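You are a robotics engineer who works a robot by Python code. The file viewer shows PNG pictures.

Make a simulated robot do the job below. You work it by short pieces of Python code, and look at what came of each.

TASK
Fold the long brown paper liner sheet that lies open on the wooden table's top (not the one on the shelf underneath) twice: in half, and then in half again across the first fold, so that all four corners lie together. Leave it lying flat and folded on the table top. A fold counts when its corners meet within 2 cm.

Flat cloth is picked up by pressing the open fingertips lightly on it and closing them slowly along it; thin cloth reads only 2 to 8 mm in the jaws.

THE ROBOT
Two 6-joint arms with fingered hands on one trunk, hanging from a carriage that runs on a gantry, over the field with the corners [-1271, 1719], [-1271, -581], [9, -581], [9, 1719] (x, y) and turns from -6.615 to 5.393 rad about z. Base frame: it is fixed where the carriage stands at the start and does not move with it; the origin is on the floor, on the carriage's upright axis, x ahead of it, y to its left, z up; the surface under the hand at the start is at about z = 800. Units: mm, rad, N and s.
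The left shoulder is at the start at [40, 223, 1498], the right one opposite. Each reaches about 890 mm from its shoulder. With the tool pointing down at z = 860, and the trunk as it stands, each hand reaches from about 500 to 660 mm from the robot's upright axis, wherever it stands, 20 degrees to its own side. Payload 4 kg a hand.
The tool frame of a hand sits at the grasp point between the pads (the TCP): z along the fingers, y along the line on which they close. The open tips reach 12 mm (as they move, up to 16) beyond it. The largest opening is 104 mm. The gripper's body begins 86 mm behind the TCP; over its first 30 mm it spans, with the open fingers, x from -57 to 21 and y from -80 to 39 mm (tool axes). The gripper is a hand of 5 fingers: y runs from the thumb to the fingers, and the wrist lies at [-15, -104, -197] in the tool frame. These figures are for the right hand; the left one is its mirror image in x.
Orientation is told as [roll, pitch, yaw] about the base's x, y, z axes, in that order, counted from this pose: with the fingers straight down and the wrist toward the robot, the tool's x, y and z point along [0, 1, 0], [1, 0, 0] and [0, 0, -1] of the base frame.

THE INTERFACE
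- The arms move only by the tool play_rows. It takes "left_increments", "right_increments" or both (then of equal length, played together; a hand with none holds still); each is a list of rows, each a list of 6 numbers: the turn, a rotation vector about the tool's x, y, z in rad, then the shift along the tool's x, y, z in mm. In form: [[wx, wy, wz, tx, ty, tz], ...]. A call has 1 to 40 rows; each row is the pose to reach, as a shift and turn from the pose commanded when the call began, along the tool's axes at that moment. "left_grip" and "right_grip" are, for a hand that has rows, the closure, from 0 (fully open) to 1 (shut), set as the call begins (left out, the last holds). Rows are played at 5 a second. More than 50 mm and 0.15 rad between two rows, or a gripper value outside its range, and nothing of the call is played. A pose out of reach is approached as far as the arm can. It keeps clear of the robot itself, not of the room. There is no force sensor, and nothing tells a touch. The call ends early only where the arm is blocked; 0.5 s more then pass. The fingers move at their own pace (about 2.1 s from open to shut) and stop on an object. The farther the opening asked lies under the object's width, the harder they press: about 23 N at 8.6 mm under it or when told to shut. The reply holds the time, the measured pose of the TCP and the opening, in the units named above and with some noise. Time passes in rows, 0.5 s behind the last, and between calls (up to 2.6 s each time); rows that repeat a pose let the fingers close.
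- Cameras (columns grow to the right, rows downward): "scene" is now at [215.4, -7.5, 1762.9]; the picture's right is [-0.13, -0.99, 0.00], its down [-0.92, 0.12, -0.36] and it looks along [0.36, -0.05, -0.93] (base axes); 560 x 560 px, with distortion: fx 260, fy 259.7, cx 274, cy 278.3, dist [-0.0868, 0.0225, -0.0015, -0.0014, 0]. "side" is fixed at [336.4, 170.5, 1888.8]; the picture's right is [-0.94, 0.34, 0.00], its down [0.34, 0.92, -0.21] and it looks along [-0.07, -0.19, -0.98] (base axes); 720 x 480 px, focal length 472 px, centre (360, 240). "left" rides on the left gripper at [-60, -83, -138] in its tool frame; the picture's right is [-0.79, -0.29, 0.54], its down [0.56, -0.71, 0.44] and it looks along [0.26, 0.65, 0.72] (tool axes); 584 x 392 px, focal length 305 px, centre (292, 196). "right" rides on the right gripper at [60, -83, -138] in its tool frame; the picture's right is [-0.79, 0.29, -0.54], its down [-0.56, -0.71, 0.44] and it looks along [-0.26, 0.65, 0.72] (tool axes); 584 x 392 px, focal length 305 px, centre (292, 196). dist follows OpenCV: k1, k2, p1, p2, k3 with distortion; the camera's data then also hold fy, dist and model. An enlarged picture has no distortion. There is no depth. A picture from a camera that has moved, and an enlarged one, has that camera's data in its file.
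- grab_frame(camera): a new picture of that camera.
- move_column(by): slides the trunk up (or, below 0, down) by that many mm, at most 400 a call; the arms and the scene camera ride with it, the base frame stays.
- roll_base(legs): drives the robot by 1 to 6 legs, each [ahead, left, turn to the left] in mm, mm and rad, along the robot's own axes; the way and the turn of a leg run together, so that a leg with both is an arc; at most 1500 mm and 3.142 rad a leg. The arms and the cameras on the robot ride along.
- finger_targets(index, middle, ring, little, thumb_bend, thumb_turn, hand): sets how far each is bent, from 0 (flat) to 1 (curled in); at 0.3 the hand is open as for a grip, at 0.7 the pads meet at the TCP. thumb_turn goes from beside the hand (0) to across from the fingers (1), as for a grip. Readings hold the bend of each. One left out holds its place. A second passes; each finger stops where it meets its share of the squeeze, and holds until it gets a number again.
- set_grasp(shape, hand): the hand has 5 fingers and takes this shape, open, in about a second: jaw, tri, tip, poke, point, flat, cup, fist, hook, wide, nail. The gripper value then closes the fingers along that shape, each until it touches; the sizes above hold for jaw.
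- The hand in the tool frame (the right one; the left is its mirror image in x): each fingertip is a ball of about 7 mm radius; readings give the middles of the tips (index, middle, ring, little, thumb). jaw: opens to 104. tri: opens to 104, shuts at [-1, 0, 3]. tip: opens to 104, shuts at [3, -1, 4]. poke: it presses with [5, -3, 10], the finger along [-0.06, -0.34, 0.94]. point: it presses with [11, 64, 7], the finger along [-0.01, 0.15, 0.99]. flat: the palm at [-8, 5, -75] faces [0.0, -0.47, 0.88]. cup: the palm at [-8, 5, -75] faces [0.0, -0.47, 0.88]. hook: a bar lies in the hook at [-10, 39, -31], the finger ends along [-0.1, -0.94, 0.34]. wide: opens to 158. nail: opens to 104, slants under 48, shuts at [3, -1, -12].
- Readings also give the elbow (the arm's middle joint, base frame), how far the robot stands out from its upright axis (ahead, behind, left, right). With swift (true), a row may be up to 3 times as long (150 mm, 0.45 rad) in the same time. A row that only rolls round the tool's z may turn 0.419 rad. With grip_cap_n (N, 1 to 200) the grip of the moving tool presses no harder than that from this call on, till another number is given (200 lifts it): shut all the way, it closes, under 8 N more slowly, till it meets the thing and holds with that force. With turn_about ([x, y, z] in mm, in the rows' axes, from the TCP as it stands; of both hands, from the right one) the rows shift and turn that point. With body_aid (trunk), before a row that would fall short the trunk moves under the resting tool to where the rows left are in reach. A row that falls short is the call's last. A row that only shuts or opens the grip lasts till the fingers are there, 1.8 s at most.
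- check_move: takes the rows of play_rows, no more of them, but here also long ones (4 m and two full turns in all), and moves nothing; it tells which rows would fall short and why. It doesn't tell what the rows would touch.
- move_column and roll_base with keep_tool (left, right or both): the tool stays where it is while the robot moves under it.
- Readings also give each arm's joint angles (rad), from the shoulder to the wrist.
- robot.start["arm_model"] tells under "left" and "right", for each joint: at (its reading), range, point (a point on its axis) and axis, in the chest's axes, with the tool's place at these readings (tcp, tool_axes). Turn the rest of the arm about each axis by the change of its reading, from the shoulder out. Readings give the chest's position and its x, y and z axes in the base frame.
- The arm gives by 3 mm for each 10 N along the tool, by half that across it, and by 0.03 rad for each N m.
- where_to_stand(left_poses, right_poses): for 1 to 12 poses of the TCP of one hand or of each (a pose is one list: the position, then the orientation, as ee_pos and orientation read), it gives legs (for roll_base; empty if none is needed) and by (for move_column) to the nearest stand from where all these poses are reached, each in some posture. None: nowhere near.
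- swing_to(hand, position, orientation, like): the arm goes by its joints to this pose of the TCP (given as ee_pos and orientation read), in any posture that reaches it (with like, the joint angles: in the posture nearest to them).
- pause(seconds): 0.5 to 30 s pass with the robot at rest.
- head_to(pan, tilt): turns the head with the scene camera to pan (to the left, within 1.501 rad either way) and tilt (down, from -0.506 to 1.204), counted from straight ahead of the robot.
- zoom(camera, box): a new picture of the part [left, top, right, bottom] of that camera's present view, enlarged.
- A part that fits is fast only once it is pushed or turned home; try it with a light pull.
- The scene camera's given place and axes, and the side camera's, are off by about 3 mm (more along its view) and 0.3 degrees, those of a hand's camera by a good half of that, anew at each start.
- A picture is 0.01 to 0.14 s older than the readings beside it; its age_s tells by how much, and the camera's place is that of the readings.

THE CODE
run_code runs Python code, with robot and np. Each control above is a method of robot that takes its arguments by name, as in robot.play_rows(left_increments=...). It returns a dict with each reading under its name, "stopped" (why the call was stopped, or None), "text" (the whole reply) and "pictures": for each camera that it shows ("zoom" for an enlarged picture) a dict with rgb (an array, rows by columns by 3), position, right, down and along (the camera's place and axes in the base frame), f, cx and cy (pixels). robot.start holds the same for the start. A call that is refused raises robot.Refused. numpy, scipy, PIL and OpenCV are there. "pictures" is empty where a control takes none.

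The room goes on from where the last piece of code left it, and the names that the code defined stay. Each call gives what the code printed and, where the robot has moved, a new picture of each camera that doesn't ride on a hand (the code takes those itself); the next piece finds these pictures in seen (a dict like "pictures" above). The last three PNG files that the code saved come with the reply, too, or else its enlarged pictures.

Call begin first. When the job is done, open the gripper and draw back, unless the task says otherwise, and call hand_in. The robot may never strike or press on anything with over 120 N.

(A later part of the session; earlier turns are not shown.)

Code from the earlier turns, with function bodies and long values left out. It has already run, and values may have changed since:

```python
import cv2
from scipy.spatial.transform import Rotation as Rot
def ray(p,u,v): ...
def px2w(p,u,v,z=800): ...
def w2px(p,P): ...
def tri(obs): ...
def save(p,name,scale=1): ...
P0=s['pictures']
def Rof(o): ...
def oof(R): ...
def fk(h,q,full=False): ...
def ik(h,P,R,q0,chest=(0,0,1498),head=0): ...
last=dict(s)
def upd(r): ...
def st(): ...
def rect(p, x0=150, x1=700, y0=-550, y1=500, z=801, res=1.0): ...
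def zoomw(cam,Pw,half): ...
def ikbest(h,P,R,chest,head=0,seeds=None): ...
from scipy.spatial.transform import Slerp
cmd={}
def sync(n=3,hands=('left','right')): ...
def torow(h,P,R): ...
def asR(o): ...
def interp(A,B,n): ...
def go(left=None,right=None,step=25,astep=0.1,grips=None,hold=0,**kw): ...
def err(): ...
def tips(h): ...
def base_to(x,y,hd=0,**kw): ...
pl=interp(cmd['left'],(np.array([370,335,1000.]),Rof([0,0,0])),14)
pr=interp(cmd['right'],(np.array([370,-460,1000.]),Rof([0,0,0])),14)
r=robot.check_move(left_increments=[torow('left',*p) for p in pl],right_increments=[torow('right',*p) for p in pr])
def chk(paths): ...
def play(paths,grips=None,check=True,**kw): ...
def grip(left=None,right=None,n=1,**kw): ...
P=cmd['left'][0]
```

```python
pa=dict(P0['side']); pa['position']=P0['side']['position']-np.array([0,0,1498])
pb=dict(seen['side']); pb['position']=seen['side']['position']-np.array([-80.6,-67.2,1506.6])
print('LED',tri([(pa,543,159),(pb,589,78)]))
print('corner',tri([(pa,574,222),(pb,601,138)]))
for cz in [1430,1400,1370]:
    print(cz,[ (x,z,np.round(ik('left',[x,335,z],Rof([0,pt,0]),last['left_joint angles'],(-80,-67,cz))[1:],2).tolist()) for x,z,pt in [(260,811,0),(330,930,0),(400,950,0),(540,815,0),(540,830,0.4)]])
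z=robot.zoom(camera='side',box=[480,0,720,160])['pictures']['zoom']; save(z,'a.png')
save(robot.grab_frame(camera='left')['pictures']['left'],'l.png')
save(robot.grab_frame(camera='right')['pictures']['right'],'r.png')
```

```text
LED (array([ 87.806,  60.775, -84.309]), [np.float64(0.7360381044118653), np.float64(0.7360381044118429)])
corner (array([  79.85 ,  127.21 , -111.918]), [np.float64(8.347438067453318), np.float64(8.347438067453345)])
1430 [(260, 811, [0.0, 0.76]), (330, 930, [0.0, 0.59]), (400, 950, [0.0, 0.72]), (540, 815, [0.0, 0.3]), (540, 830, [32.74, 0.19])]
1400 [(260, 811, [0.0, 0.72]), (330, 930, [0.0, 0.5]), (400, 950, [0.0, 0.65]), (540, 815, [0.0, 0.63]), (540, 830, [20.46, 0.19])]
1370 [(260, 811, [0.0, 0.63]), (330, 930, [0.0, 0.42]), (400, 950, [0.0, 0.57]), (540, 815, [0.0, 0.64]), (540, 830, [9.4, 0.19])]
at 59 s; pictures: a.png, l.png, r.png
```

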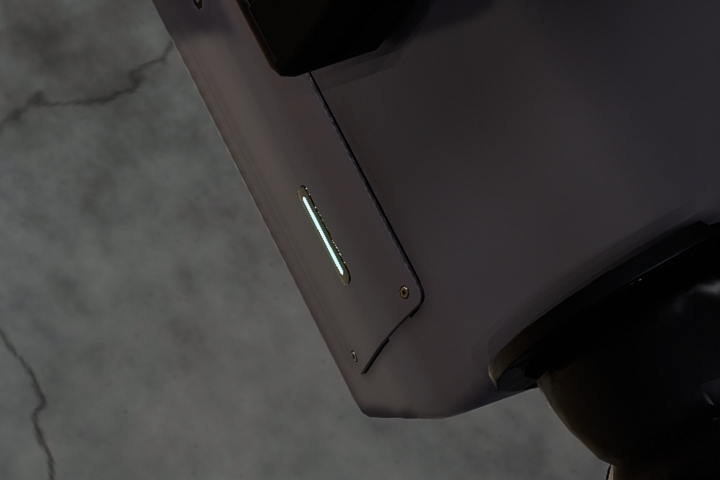

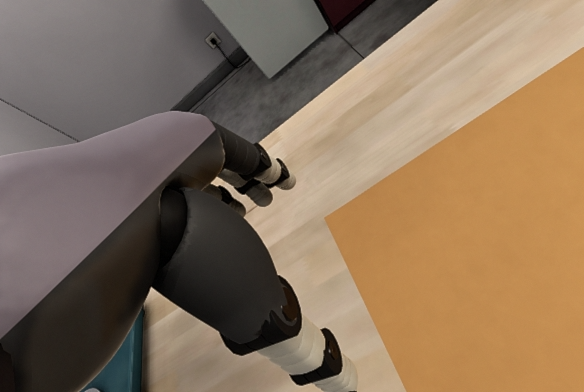

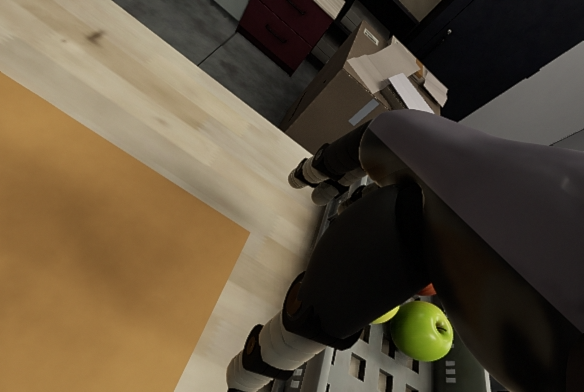

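```python
upd(robot.move_column(by=-95,keep_tool='both')); sync(); st()
grip(left=0.5,right=0.5,n=2)
go(left=([330,400,850],[0,0,0]))
go(left=([330,400,820],[0,0,0]),step=10)
def meas(h,n=3):
    rs=[upd(robot.pause(seconds=0.5)) for _ in range(n)]
    return np.mean([r[h+'_ee_pos'] for r in rs],0),np.mean([r[h+'_fingertips'] for r in rs],0),np.mean([r[h+'_orientation'] for r in rs],0)
for z in [818,816,814,812,811,810,809,808,807]:
    go(left=([330,400,z],None))
    P,F,o=meas('left')
    print(z,P,o,'tipz',F[:,2],'w',last['left_gripper_width'])
    if P[2]-z>2.5: break
go(left=([330,400,840],None),step=10)
```

```text
left [398.5, 334.1, 961.8] [-0.001, 0.001, 0.0] w 102.3 q [-0.03, 0.487, 0.0, 1.864, 0.41, -1.159, 0.147]
right [401.0, -459.7, 1000.5] [-0.001, 0.0, 0.0] w 103.7 q [-0.009, 0.51, 0.0, 1.965, 0.417, -1.271, 0.197]
base [-77.5, -68.3, -0.001] chest [-79.2, -68.6, 1414.6] t 62.5
818 [330.067 400.667 818.7  ] [-0.002  0.001  0.   ] tipz [  3.7   3.9   0.3 -11.4   2.3] w 51.2
816 [330.2   401.7   816.433] [-0.001  0.001  0.   ] tipz [  3.7   3.9   0.3 -11.4   2.3] w 51.2
814 [330.1 400.7 814.1] [-0.001  0.001  0.   ] tipz [  3.7   3.9   0.3 -11.4   2.3] w 51.2
812 [330.8 400.5 812.3] [-0.001  0.001  0.   ] tipz [  3.7   3.9   0.3 -11.4   2.3] w 51.2
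811 [331.    400.6   812.033] [-0.002  0.001  0.   ] tipz [  3.7     3.967   0.3   -11.4     2.3  ] w 52.1
810 [331.4   400.467 812.2  ] [ 0.002 -0.001 -0.001] tipz [  4.1   3.4   0.3 -11.4   2.3] w 51.7
809 [331.933 400.5   812.1  ] [ 0.003 -0.003 -0.002] tipz [  4.2     3.4     0.3   -11.4     3.067] w 52.4
at 83 s; pictures: scene, side
```

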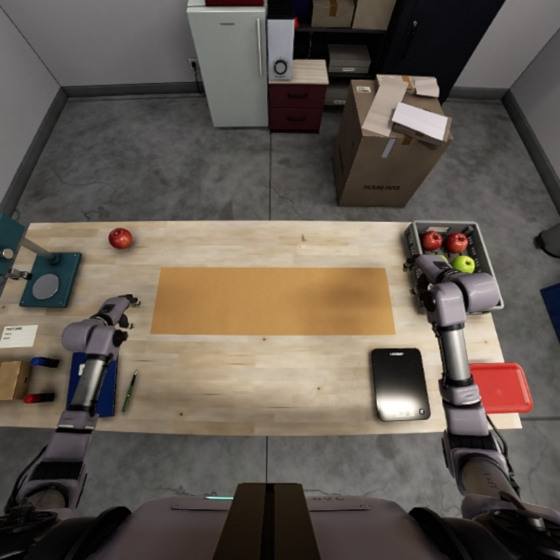

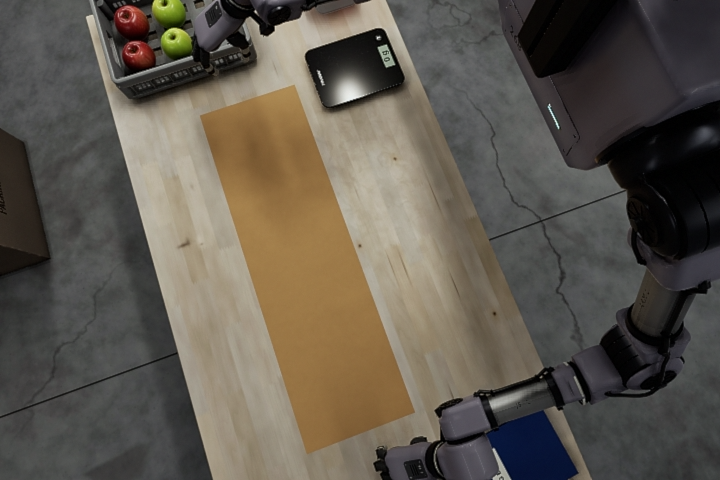

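```python
go(left=([312,333,840],[0,-0.015,0]),step=15)
go(left=([312,333,821],None),step=10)
for z in [819,817,816,815,814,813,812,811,810]:
    go(left=([312,333,z],None))
    P,F,o=meas('left',2)
    print(z,P,o,'tipz',F[:,2],'w',last['left_gripper_width'])
    if P[2]-z>2.0: break
print(tips('left'))
def cam(h): return robot.grab_frame(camera=h)['pictures'][h]
save(cam('left'),'l.png',1.5)
save(zoomw('side',[312,333,810],60),'a.png')
save(zoomw('scene',[312,333,810],50),'b.png')
```

```text
819 [312.6 334.  819.1] [ 0.002 -0.02  -0.001] tipz [  3.9   4.3   0.3 -11.4   3. ] w 52.3
817 [312.2 333.3 816. ] [ 0.002 -0.02  -0.001] tipz [  3.9   4.3   0.3 -11.4   3. ] w 52.3
816 [312.9 333.8 814.7] [ 0.002 -0.02  -0.001] tipz [  3.9   4.3   0.3 -11.4   3. ] w 52.3
815 [313.3 334.2 814.5] [ 0.002 -0.02  -0.001] tipz [  3.9   4.3   0.3 -11.4   3. ] w 52.3
814 [311.85 333.4  812.9 ] [ 0.002 -0.02  -0.001] tipz [  3.9   4.3   0.3 -11.4   3. ] w 52.3
813 [311.9 333.4 813. ] [ 0.002 -0.02  -0.001] tipz [  3.9   4.3   0.3 -11.4   3. ] w 52.3
812 [313.  336.1 812.3] [ 0.002 -0.015  0.002] tipz [  3.9   4.3   0.3 -11.4   3. ] w 53.0
811 [313.05 334.45 812.  ] [ 0.002 -0.015  0.002] tipz [  3.9    4.3    0.3  -11.4    2.95] w 52.8
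810 [313.25 334.75 812.3 ] [ 0.002 -0.014 -0.001] tipz [  3.9   4.3   0.3 -11.4   2.8] w 52.4
[[346.244 326.875 808.847]
 [346.867 344.975 808.491]
 [346.229 363.368 812.519]
 [347.186 384.743 824.276]
 [279.042 334.34  809.021]]
at 99 s; pictures: scene, side, l.png, a.png, b.png
```

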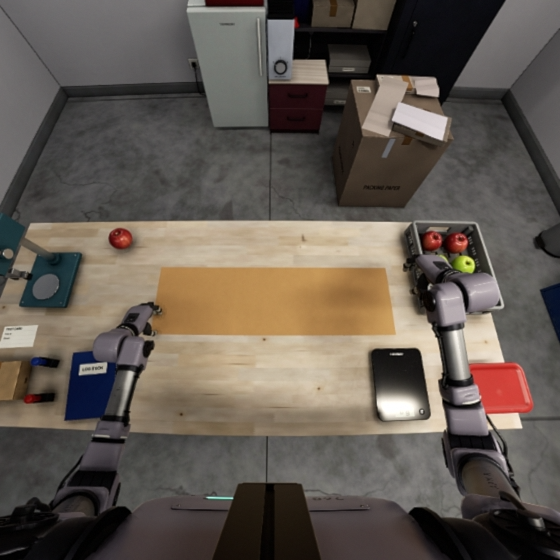

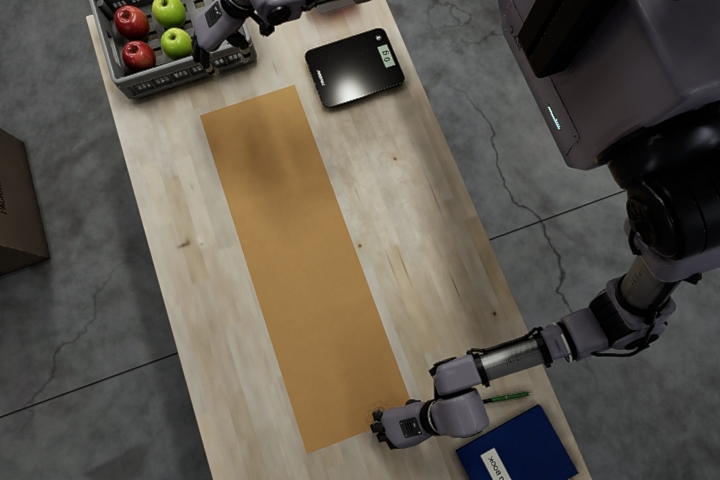

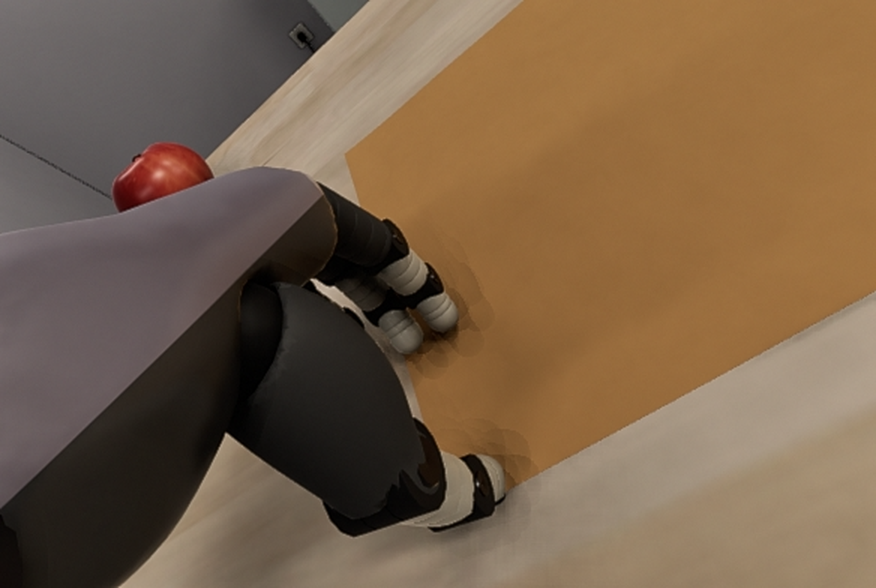

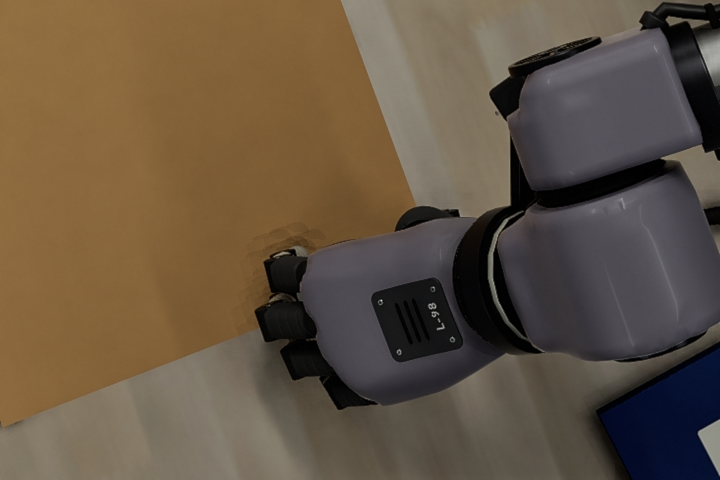

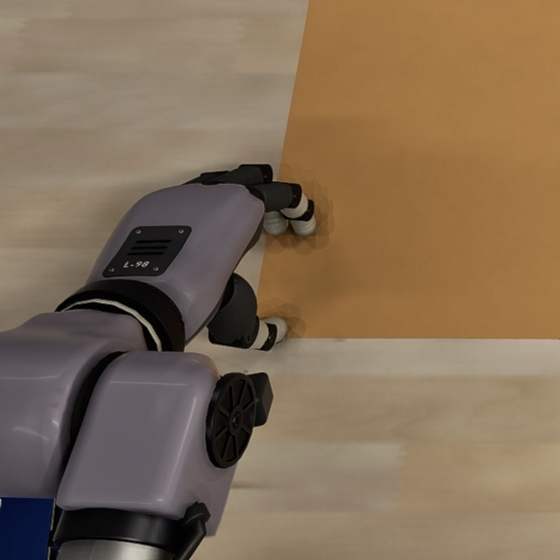

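```python
def montage(ims,name,cols=2,scale=1):
    ims=[i['rgb'] if isinstance(i,dict) else i for i in ims]
    H=max(i.shape[0] for i in ims);W=max(i.shape[1] for i in ims)
    rows=(len(ims)+cols-1)//cols
    M=np.zeros((H*rows,W*cols,3),np.uint8)
    for k,i in enumerate(ims): M[(k//cols)*H:(k//cols)*H+i.shape[0],(k%cols)*W:(k%cols)*W+i.shape[1]]=i
    save(M,name,scale)
ims=[];ims2=[]
for g in [0.55,0.6,0.65,0.7]:
    go(left=([312+(g-0.5)*52,333,810],None),grips={'left':g},hold=1)
    print(g,last['left_ee_pos'],last['left_gripper_width'],last['left_fingertips'])
    ims.append(cam('left'))
montage(ims,'l.png')
save(zoomw('scene',[312,333,810],50),'b.png')
```

```text
0.55 [315.6, 333.8, 809.1] 41.6 [[-8.3, 26.5, 3.3], [9.9, 28.5, 3.7], [28.1, 29.3, 0.6], [49.2, 30.1, -13.0], [-1.1, -21.0, 1.3]]
0.6 [319.0, 333.5, 811.8] 36.6 [[-8.6, 24.4, 2.7], [10.1, 26.0, 4.3], [28.4, 26.7, 0.1], [48.3, 27.0, -12.0], [0.3, -20.2, 1.7]]
0.65 [322.0, 333.4, 810.6] 28.8 [[-7.2, 15.3, 1.8], [10.2, 18.9, 1.8], [27.8, 19.7, 0.1], [48.2, 20.8, -11.8], [-1.6, -8.2, -2.1]]
0.7 [322.8, 334.3, 812.0] 36.5 [[-7.9, 23.7, 4.6], [10.2, 22.4, 4.1], [27.9, 22.6, 0.4], [47.9, 23.5, -12.4], [1.7, -29.2, 3.3]]
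at 104 s; pictures: scene, side, l.png, b.png
```

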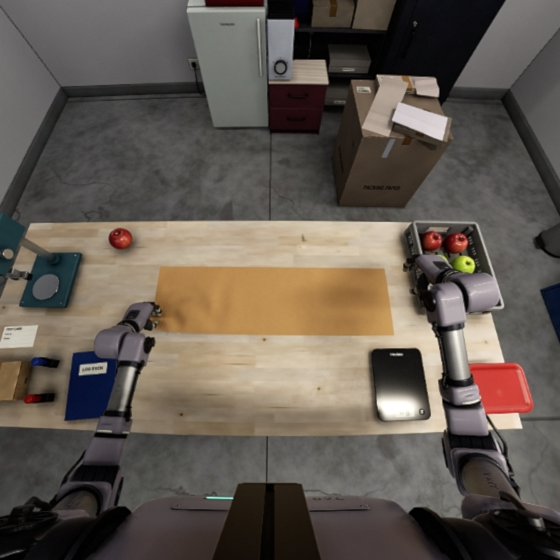

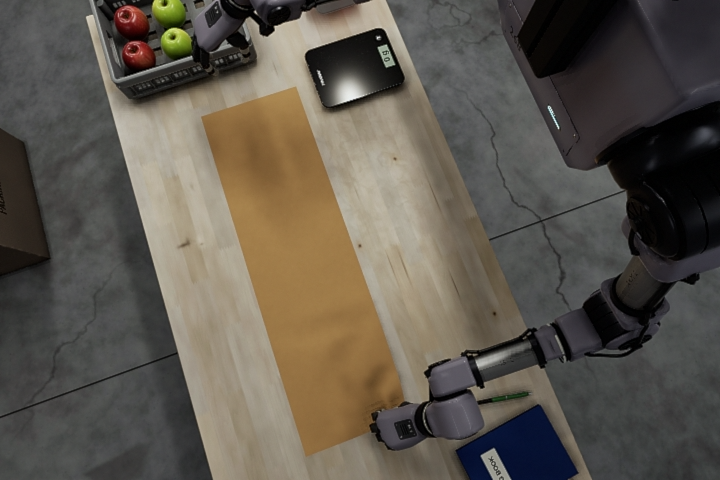

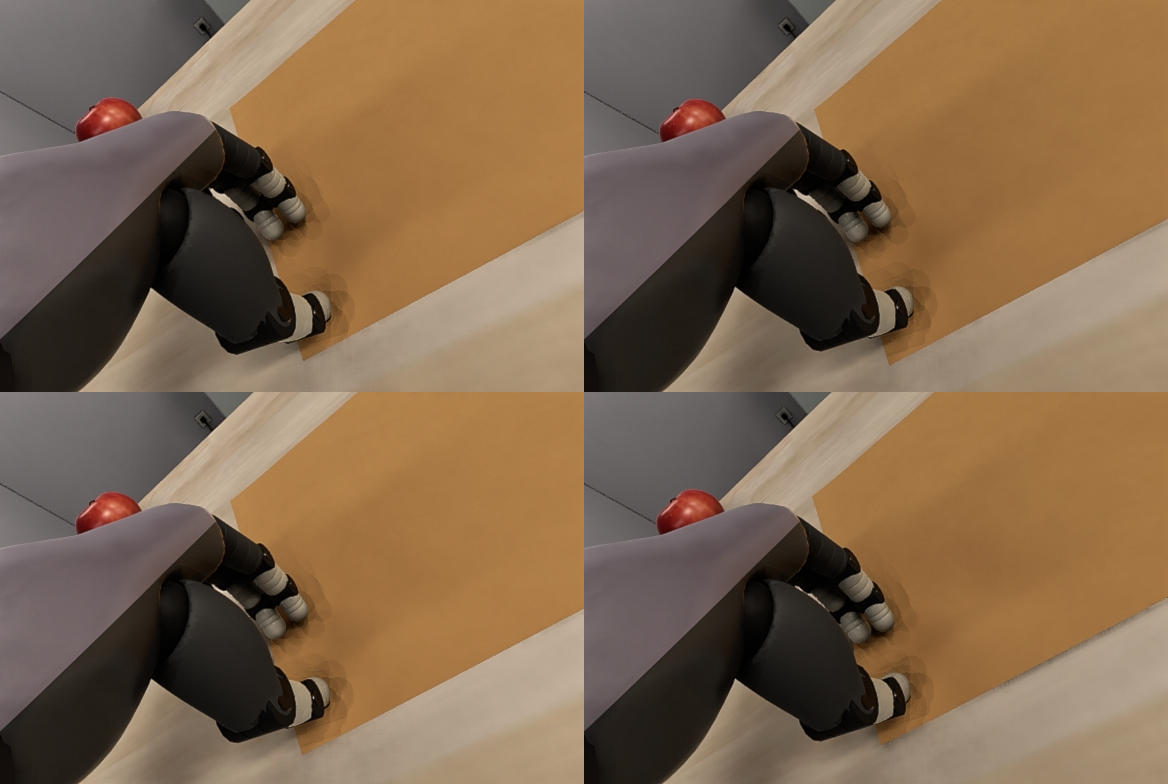

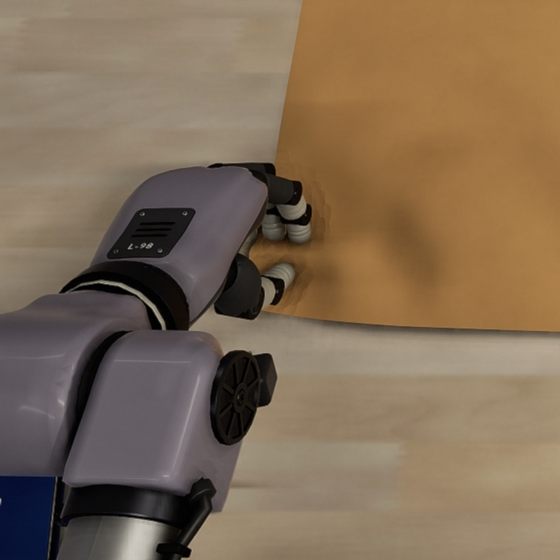

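```python
ims=[];ims2=[]
r=upd(robot.pause(seconds=1)); print(last['left_ee_pos'],last['left_gripper_width'],last['left_fingertips'])
ims.append(cam('left')); ims2.append(zoomw('scene',[312,300,810],45))
for g in [0.8,0.9,1.0]:
    go(left=([312+(g-0.5)*52,333,810.5],None),grips={'left':g},hold=2)
    print(g,last['left_ee_pos'],last['left_gripper_width'],last['left_fingertips'])
    ims.append(cam('left')); ims2.append(zoomw('scene',[312,300,810],45))
montage(ims,'l.png');montage(ims2,'b.png')
```

```text
[324.8, 334.1, 811.0] 19.7 [[-7.5, 15.5, 3.4], [9.3, 15.9, 4.4], [26.6, 11.0, 0.5], [44.9, 11.1, -11.7], [-0.9, -17.5, 1.6]]
0.8 [328.5, 334.3, 812.5] 21.6 [[-6.5, 16.1, 4.1], [10.0, 17.4, 4.5], [27.6, 17.8, 0.0], [46.7, 17.7, -12.4], [0.0, -20.0, 2.8]]
0.9 [332.9, 333.0, 811.2] 10.3 [[-6.5, 8.6, 1.8], [9.5, 11.6, 3.5], [27.0, 10.0, 0.0], [44.7, 11.0, -11.8], [-0.8, -2.9, 0.3]]
1.0 [337.2, 336.1, 813.3] 0.0 [[-5.3, 1.4, 4.5], [10.1, 1.3, 4.0], [25.8, 0.5, 0.1], [43.7, 1.2, -11.8], [1.2, -8.6, 4.7]]
at 110 s; pictures: scene, side, l.png, b.png
```

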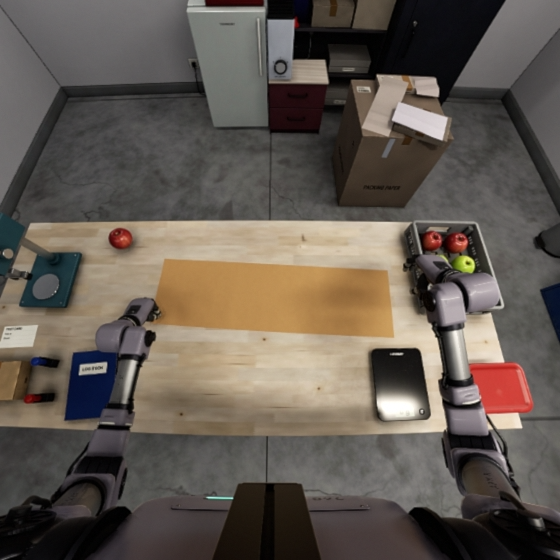

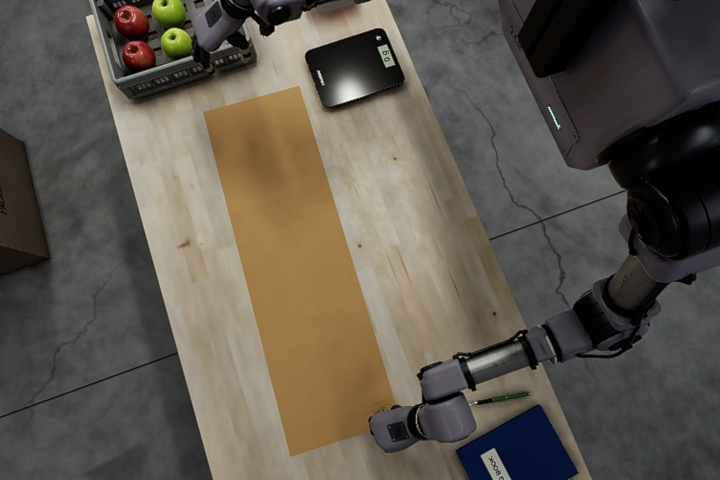

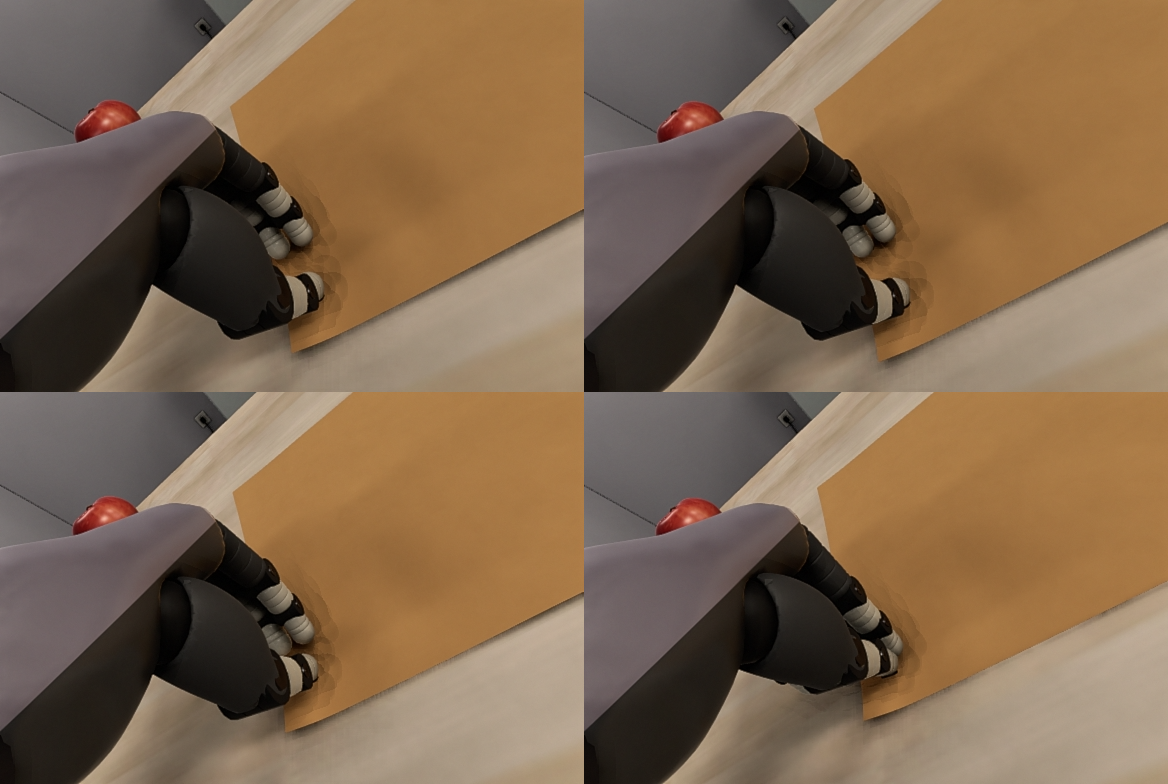

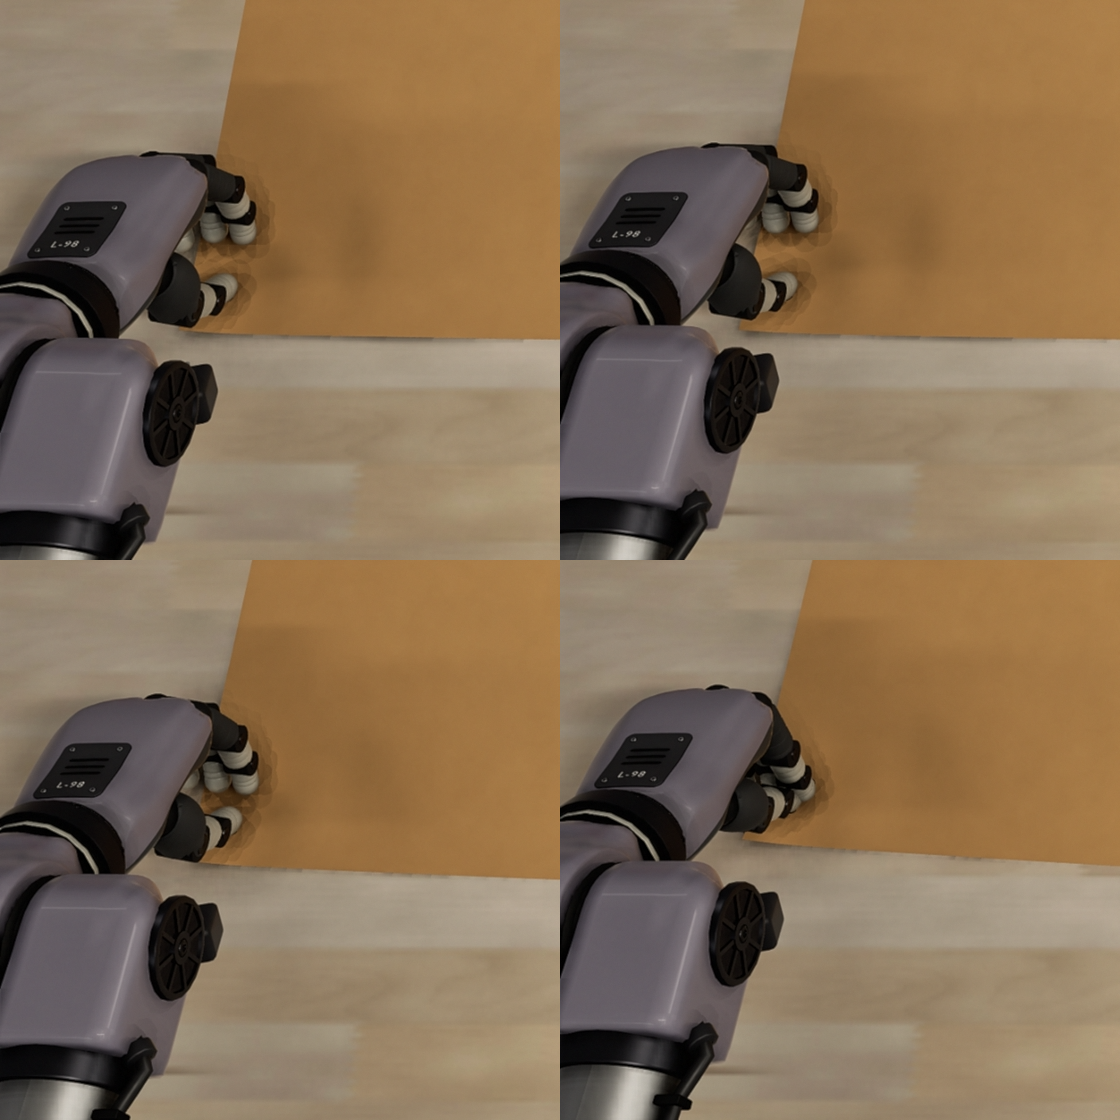

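```python
ims=[];ims2=[]
for z in [820,850]:
    go(left=([338,333,z],None),step=6)
    print(last['left_ee_pos'],last['left_gripper_width'],last['left_fingertips'])
    ims.append(cam('left')); ims2.append(zoomw('scene',[312,300,810],45))
montage(ims,'l.png');montage(ims2,'b.png')
```

```text
[339.9, 334.9, 819.4] 0.0 [[-5.3, 1.4, 4.5], [10.1, 1.3, 4.0], [25.2, -1.6, 0.1], [43.7, 1.2, -11.8], [1.1, -2.9, 3.3]]
[338.5, 333.8, 849.3] 0.0 [[-6.3, 4.6, 4.2], [10.1, 4.7, 3.6], [25.9, 2.6, 0.0], [43.7, 4.6, -12.6], [1.3, -2.0, 2.4]]
at 115 s; pictures: scene, side, l.png, b.png
```

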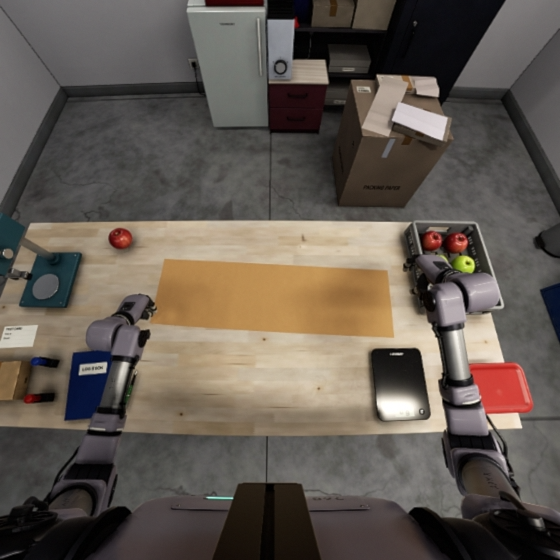

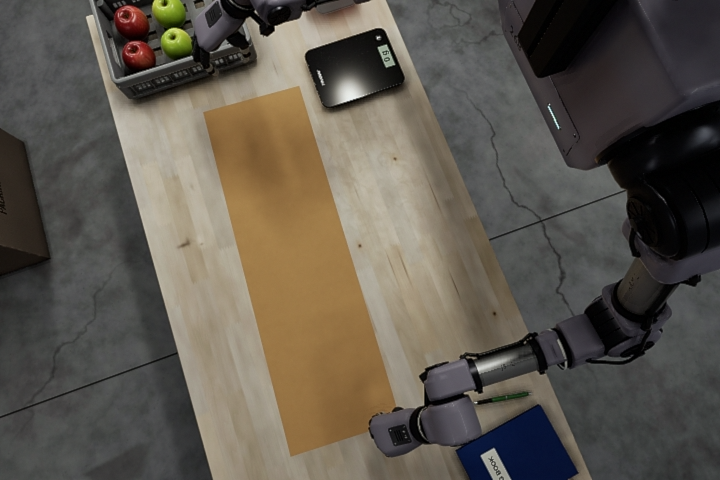

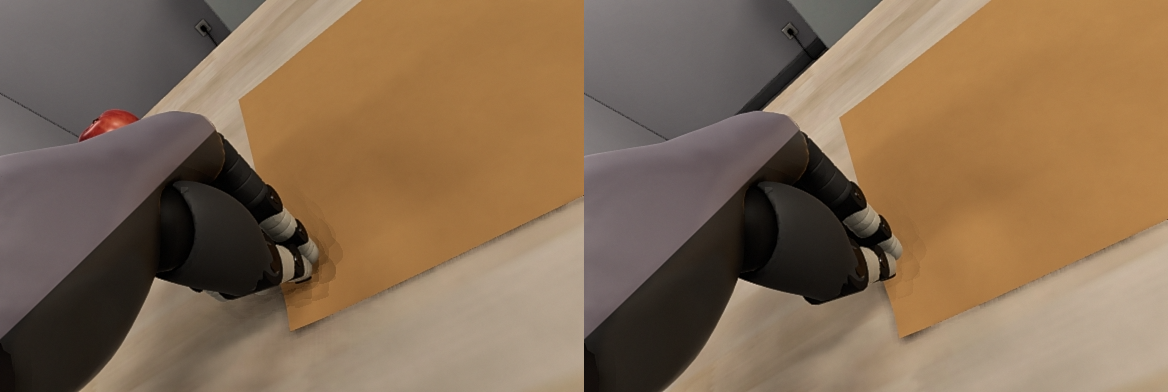

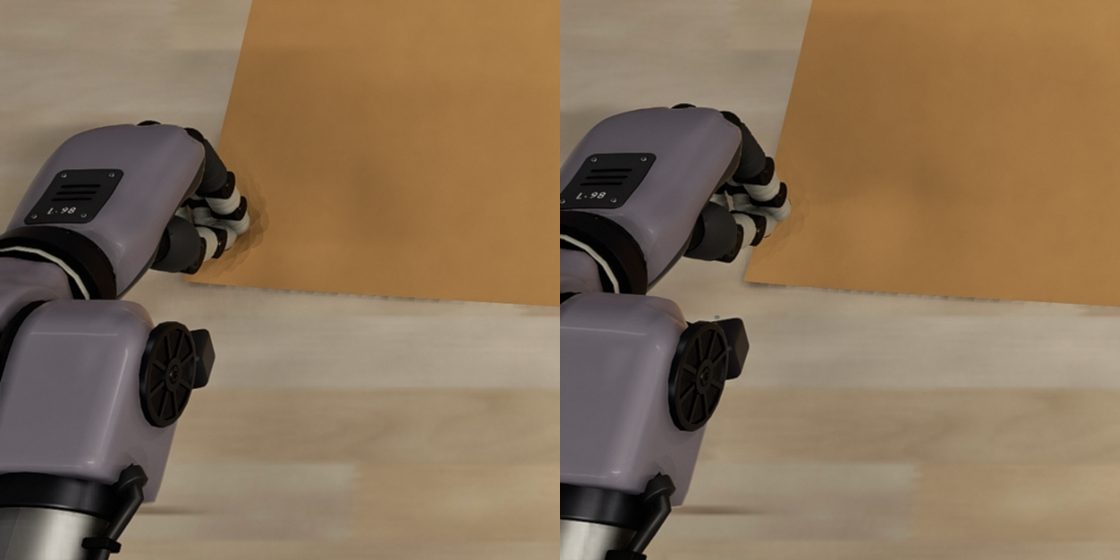

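```python
go(left=([230,400,870],[0,0,0]),grips={'left':0.0})
upd(robot.pause(seconds=2))
p=cam('left'); save(p,'l.png',1.5)
z=robot.zoom(camera='side',box=[230,300,440,440+40])['pictures']['zoom']
def enh(im,lo=1,hi=99):
    g=cv2.cvtColor(im,cv2.COLOR_RGB2GRAY).astype(float)
    m=paper(im); a,b=np.percentile(g[m],[lo,hi]) if m.sum()>50 else (0,255)
    o=np.clip((cv2.GaussianBlur(g,(0,0),1.2)-a)/(b-a),0,1)*255
    return np.dstack([o]*3).astype(np.uint8)
def paper(im):
    hsv=cv2.cvtColor(cv2.GaussianBlur(im,(0,0),0.7),cv2.COLOR_RGB2HSV)
    return (hsv[...,0]>10)&(hsv[...,0]<24)&(hsv[...,1]>108)
montage([z,enh(z['rgb'])],'a.png')
z=zoomw('scene',[400,250,800],55); montage([z,enh(z['rgb'])],'b.png')
```

```text
at 121 s; pictures: scene, side, l.png, a.png, b.png
```

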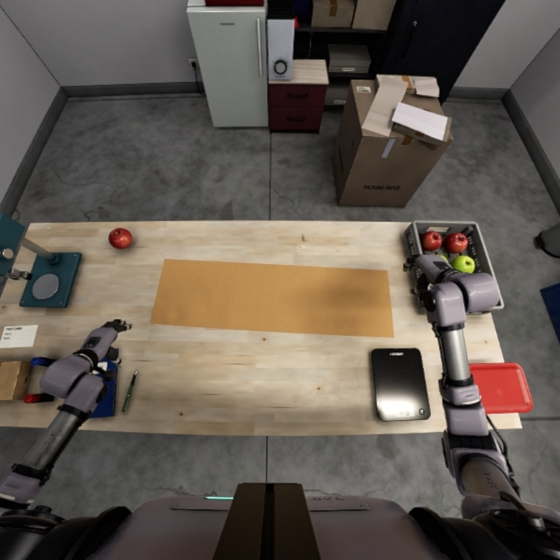

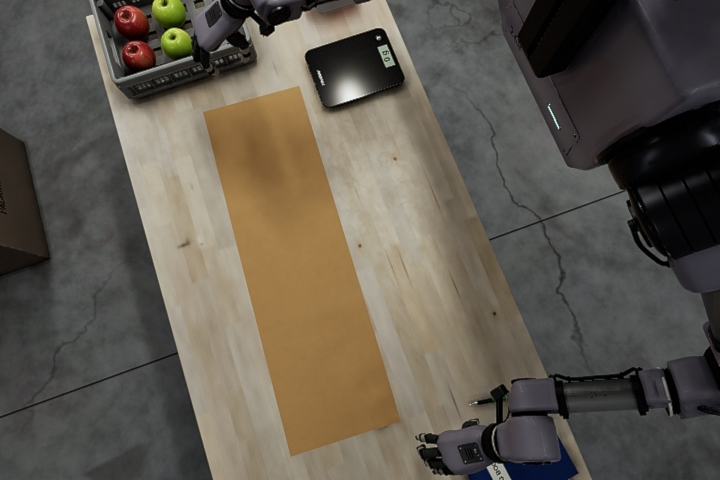

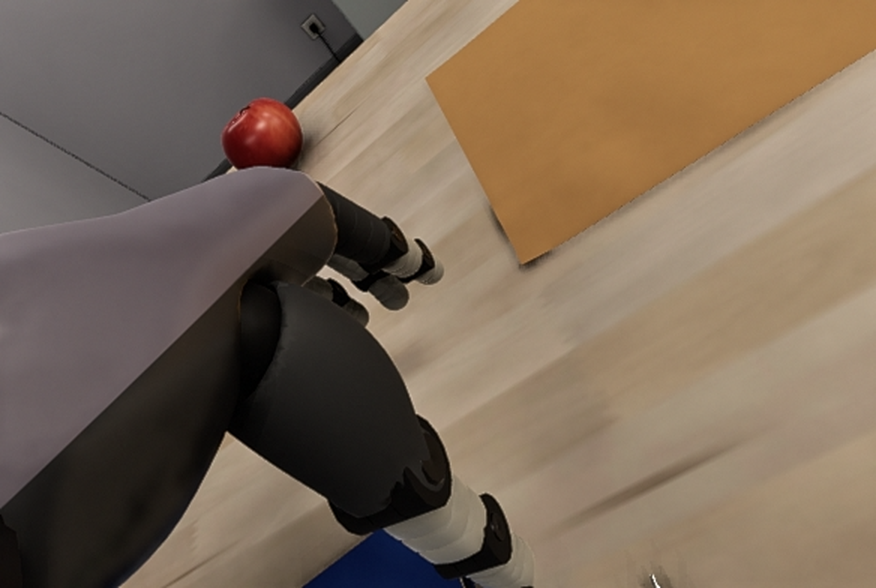

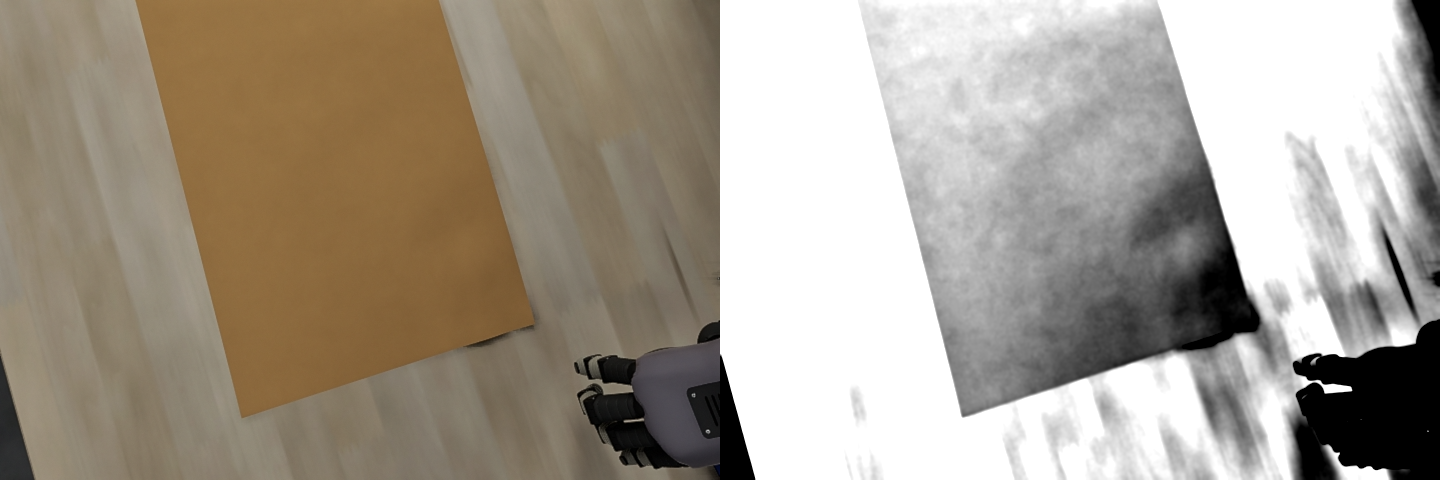

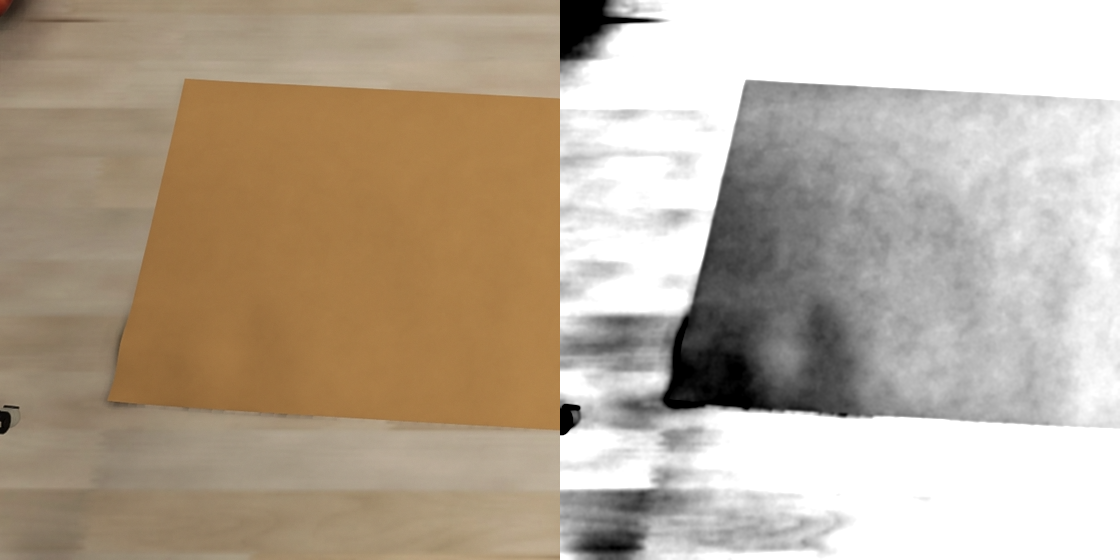

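```python
def sheet_poly(p,x0=-200,x1=800,y0=-700,y1=560,z=801,res=1.0,eps=6):
    im=rect(p,x0,x1,y0,y1,z,res)
    m=paper(im).astype(np.uint8)
    m=cv2.morphologyEx(m,cv2.MORPH_OPEN,np.ones((5,5),np.uint8))
    cs,_=cv2.findContours(m,cv2.RETR_EXTERNAL,cv2.CHAIN_APPROX_NONE)
    c=max(cs,key=cv2.contourArea)
    box=cv2.boxPoints(cv2.minAreaRect(c))
    tow=lambda a: np.stack([x1-a[:,1]*res,y1-a[:,0]*res],-1)
    ap=cv2.approxPolyDP(c,eps,True)[:,0]
    cv2.polylines(im,[box.astype(np.int32)],True,(0,255,0),1)
    return tow(box),tow(ap),im
b,a,im=sheet_poly(cam('side')); print(b,a)
z=robot.zoom(camera='scene',box=[130,160,410,440])['pictures']['zoom']
b,a,im2=sheet_poly(z); print(b,a)
save(im,'a.png')
go(left=([300,300,950],[0,0,0]),right=([380,-400,950],[0,0,0]))
base_to(-800,-63,0)
upd(robot.move_column(by=-300)); sync(); st()
```

```text
[[ 312.93   364.167]
 [ 560.448  350.441]
 [ 514.006 -487.05 ]
 [ 266.488 -473.325]] [[ 558.  348.]
 [ 314.  360.]
 [ 270. -471.]
 [ 513. -484.]]
[[ 308.144  364.865]
 [ 557.099  351.109]
 [ 510.602 -490.327]
 [ 261.648 -476.57 ]] [[ 554.  348.]
 [ 310.  361.]
 [ 263. -475.]
 [ 510. -486.]]
left [-429.6, 304.7, 648.9] [0.004, -0.004, 0.015] w 98.9 q [-0.379, 0.51, 0.0, 2.135, 0.29, -1.068, 0.3]
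right [-338.1, -395.4, 649.0] [-0.001, -0.001, 0.02] w 51.3 q [-0.073, 0.248, 0.0, 1.957, 0.197, -1.229, 0.098]
base [-800.5, -68.6, 0.023] chest [-802.8, -71.2, 1114.0] t 133.9
at 134 s; pictures: scene, side, a.png
```

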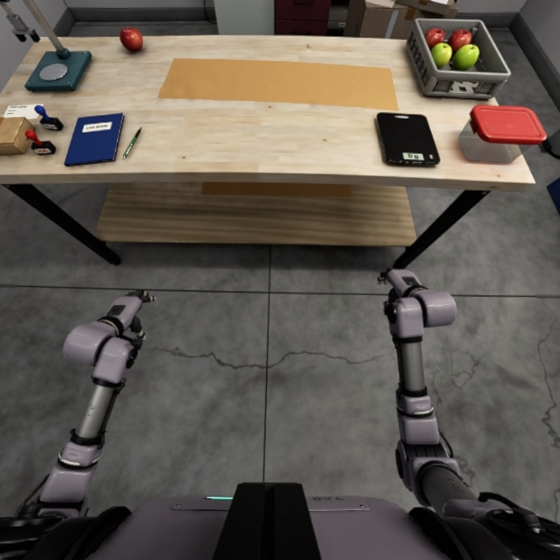

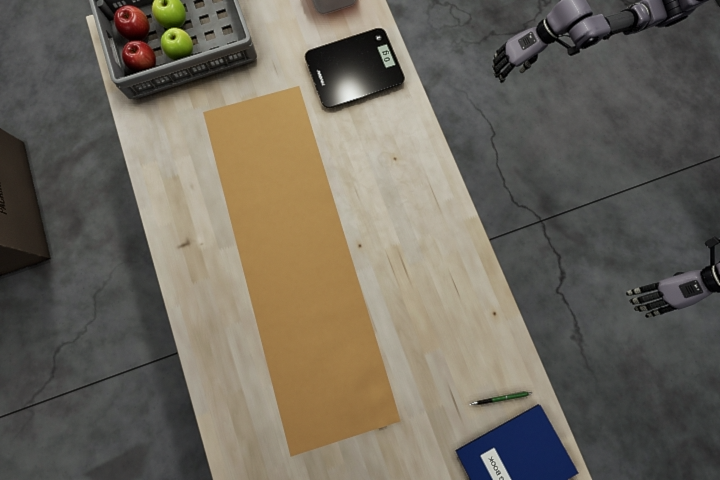

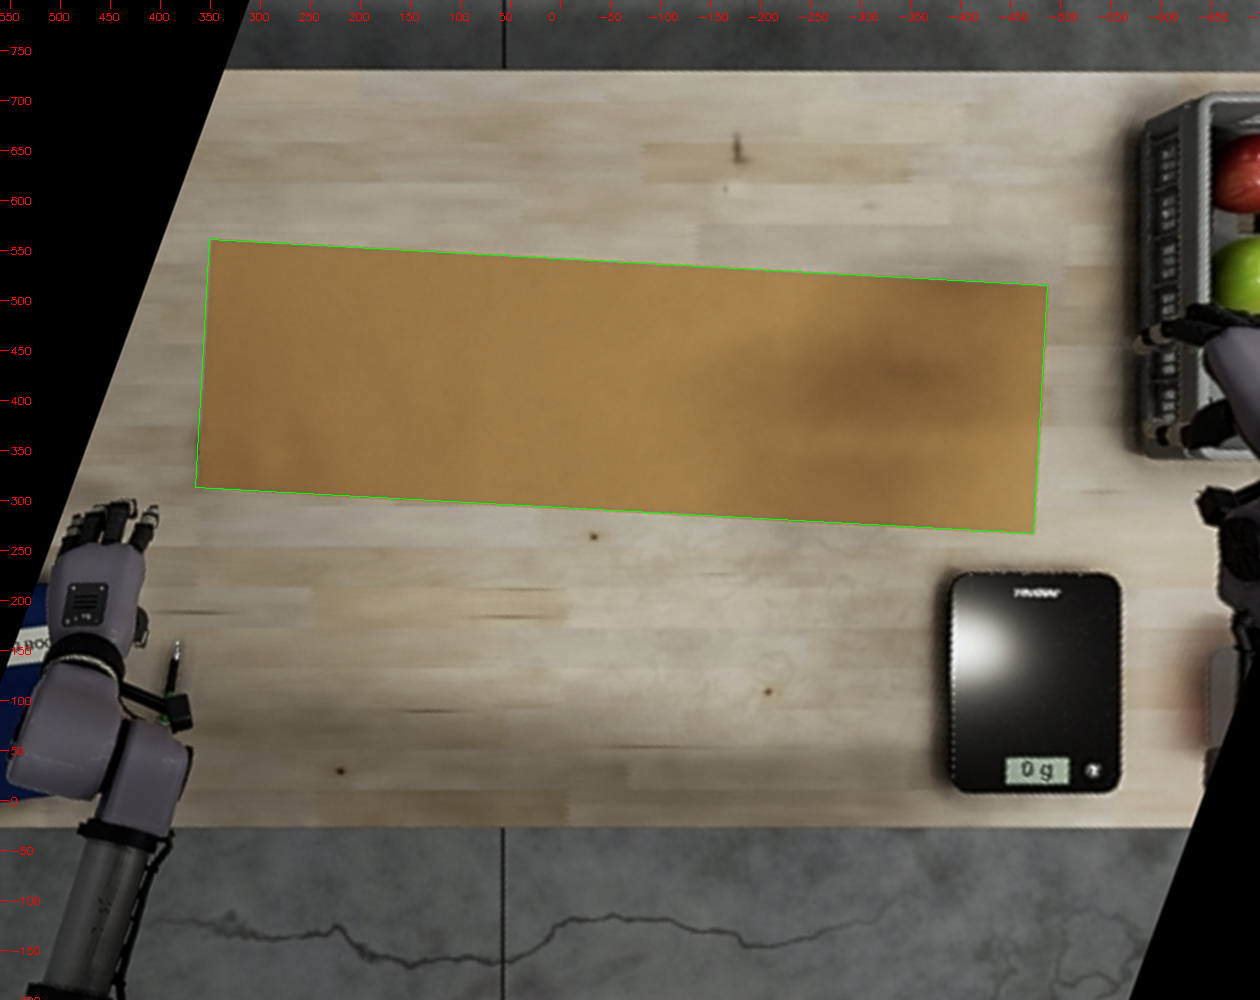

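```python
upd(robot.move_column(by=295)); sync(); st()
assert cmd['left'][0][2]>930 and cmd['right'][0][2]>930
base_to(-190,-63,0)
def S2W(S,u,v):
    x,y,a=S; return np.array([x,y])+u*np.array([np.sin(a),-np.cos(a)])+v*np.array([np.cos(a),np.sin(a)])
S0=np.array([312,362,-0.055]); S1=np.array([-92,215,0.54])
CL=(170,110);CR=(680,124)
def Sint(Sa,Sb,t,piv=CR):
    a=Sa[2]+(Sb[2]-Sa[2])*t; c=S2W(Sa,*piv)*(1-t)+S2W(Sb,*piv)*t
    o=c-S2W([0,0,a],*piv); return np.array([o[0],o[1],a])
def hp(S,C,z,dy=0): return (np.r_[S2W(S,*C),z],Rot.from_euler('z',S[2]+dy).as_matrix()@Rof([0,-0.015,0]))
for t in np.linspace(0,1,6):
    S=Sint(S0,S1,t); print(t,[S2W(S,*c).round() for c in [(0,0),(0,248),(837,248),(837,0)]],[np.round(ik(h,*hp(S,C,811,dy),last[h+'_joint angles'],last['chest position'])[1:],2) for h,C,dy in(('left',CL,-0.25),('right',CR,0))])
grip(left=0.3,right=0.3,n=2)
go(left=hp(S0,CL,850,-0.25),right=hp(S0,CR,850))
go(left=hp(S0,CL,816,-0.25),right=hp(S0,CR,816),step=8); err()
for z in [813,811,810]:
    go(left=hp(S0,CL,z,-0.25),right=hp(S0,CR,z),hold=1); err()
```

```text
left [-429.7, 305.2, 945.8] [0.006, -0.004, 0.017] w 98.9 q [-0.38, 0.515, 0.0, 2.142, 0.291, -1.073, 0.305]
right [-337.4, -395.1, 944.0] [-0.001, -0.001, 0.02] w 51.3 q [-0.072, 0.25, 0.0, 1.963, 0.199, -1.236, 0.099]
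base [-800.5, -68.6, 0.023] chest [-802.5, -70.1, 1405.9] t 139.5
0.0 [array([312., 362.]), array([560., 348.]), array([ 514., -487.]), array([ 266., -474.])] [array([0.  , 0.44]), array([0.  , 0.36])]
0.2 [array([224., 351.]), array([472., 367.]), array([ 525., -469.]), array([ 278., -485.])] [array([0.  , 0.42]), array([0.  , 0.37])]
0.4 [array([139., 330.]), array([383., 375.]), array([ 535., -448.]), array([ 291., -493.])] [array([0.  , 0.38]), array([0.  , 0.39])]
0.6000000000000001 [array([ 57., 300.]), array([294., 374.]), array([ 543., -425.]), array([ 306., -499.])] [array([0. , 0.3]), array([0.  , 0.41])]
0.8 [array([-20., 262.]), array([206., 363.]), array([ 548., -401.]), array([ 322., -502.])] [array([0.  , 0.18]), array([0.  , 0.43])]
1.0 [array([-92., 215.]), array([121., 343.]), array([ 551., -375.]), array([ 338., -503.])] [array([0.  , 0.04]), array([0.  , 0.44])]
left cmd [412.488 186.21  816.   ] d [ 0.012 -0.41  -0.6  ] rot [-0.001  0.001 -0.001] w 73.4
right cmd [ 398.431 -323.788  816.   ] d [-0.131  2.388 -2.3  ] rot [-0.003 -0.002  0.005] w 74.4
left cmd [412.488 186.21  813.   ] d [ 2.512 -1.11  -0.4  ] rot [-0.    -0.001 -0.003] w 73.4
right cmd [ 398.431 -323.788  813.   ] d [ 0.069  0.688 -1.   ] rot [-0.003 -0.002  0.005] w 74.5
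left cmd [412.488 186.21  811.   ] d [ 0.012 -0.31   1.4  ] rot [-0.    -0.001 -0.002] w 73.4
right cmd [ 398.431 -323.788  811.   ] d [0.669 1.288 1.2  ] rot [-0.004  0.001  0.004] w 74.5
left cmd [412.488 186.21  810.   ] d [ 0.112 -0.31   2.2  ] rot [-0.001 -0.001 -0.002] w 72.9
right cmd [ 398.431 -323.788  810.   ] d [1.169 1.288 1.7  ] rot [-0.004  0.002  0.004] w 72.6
at 153 s; pictures: scene, side
```

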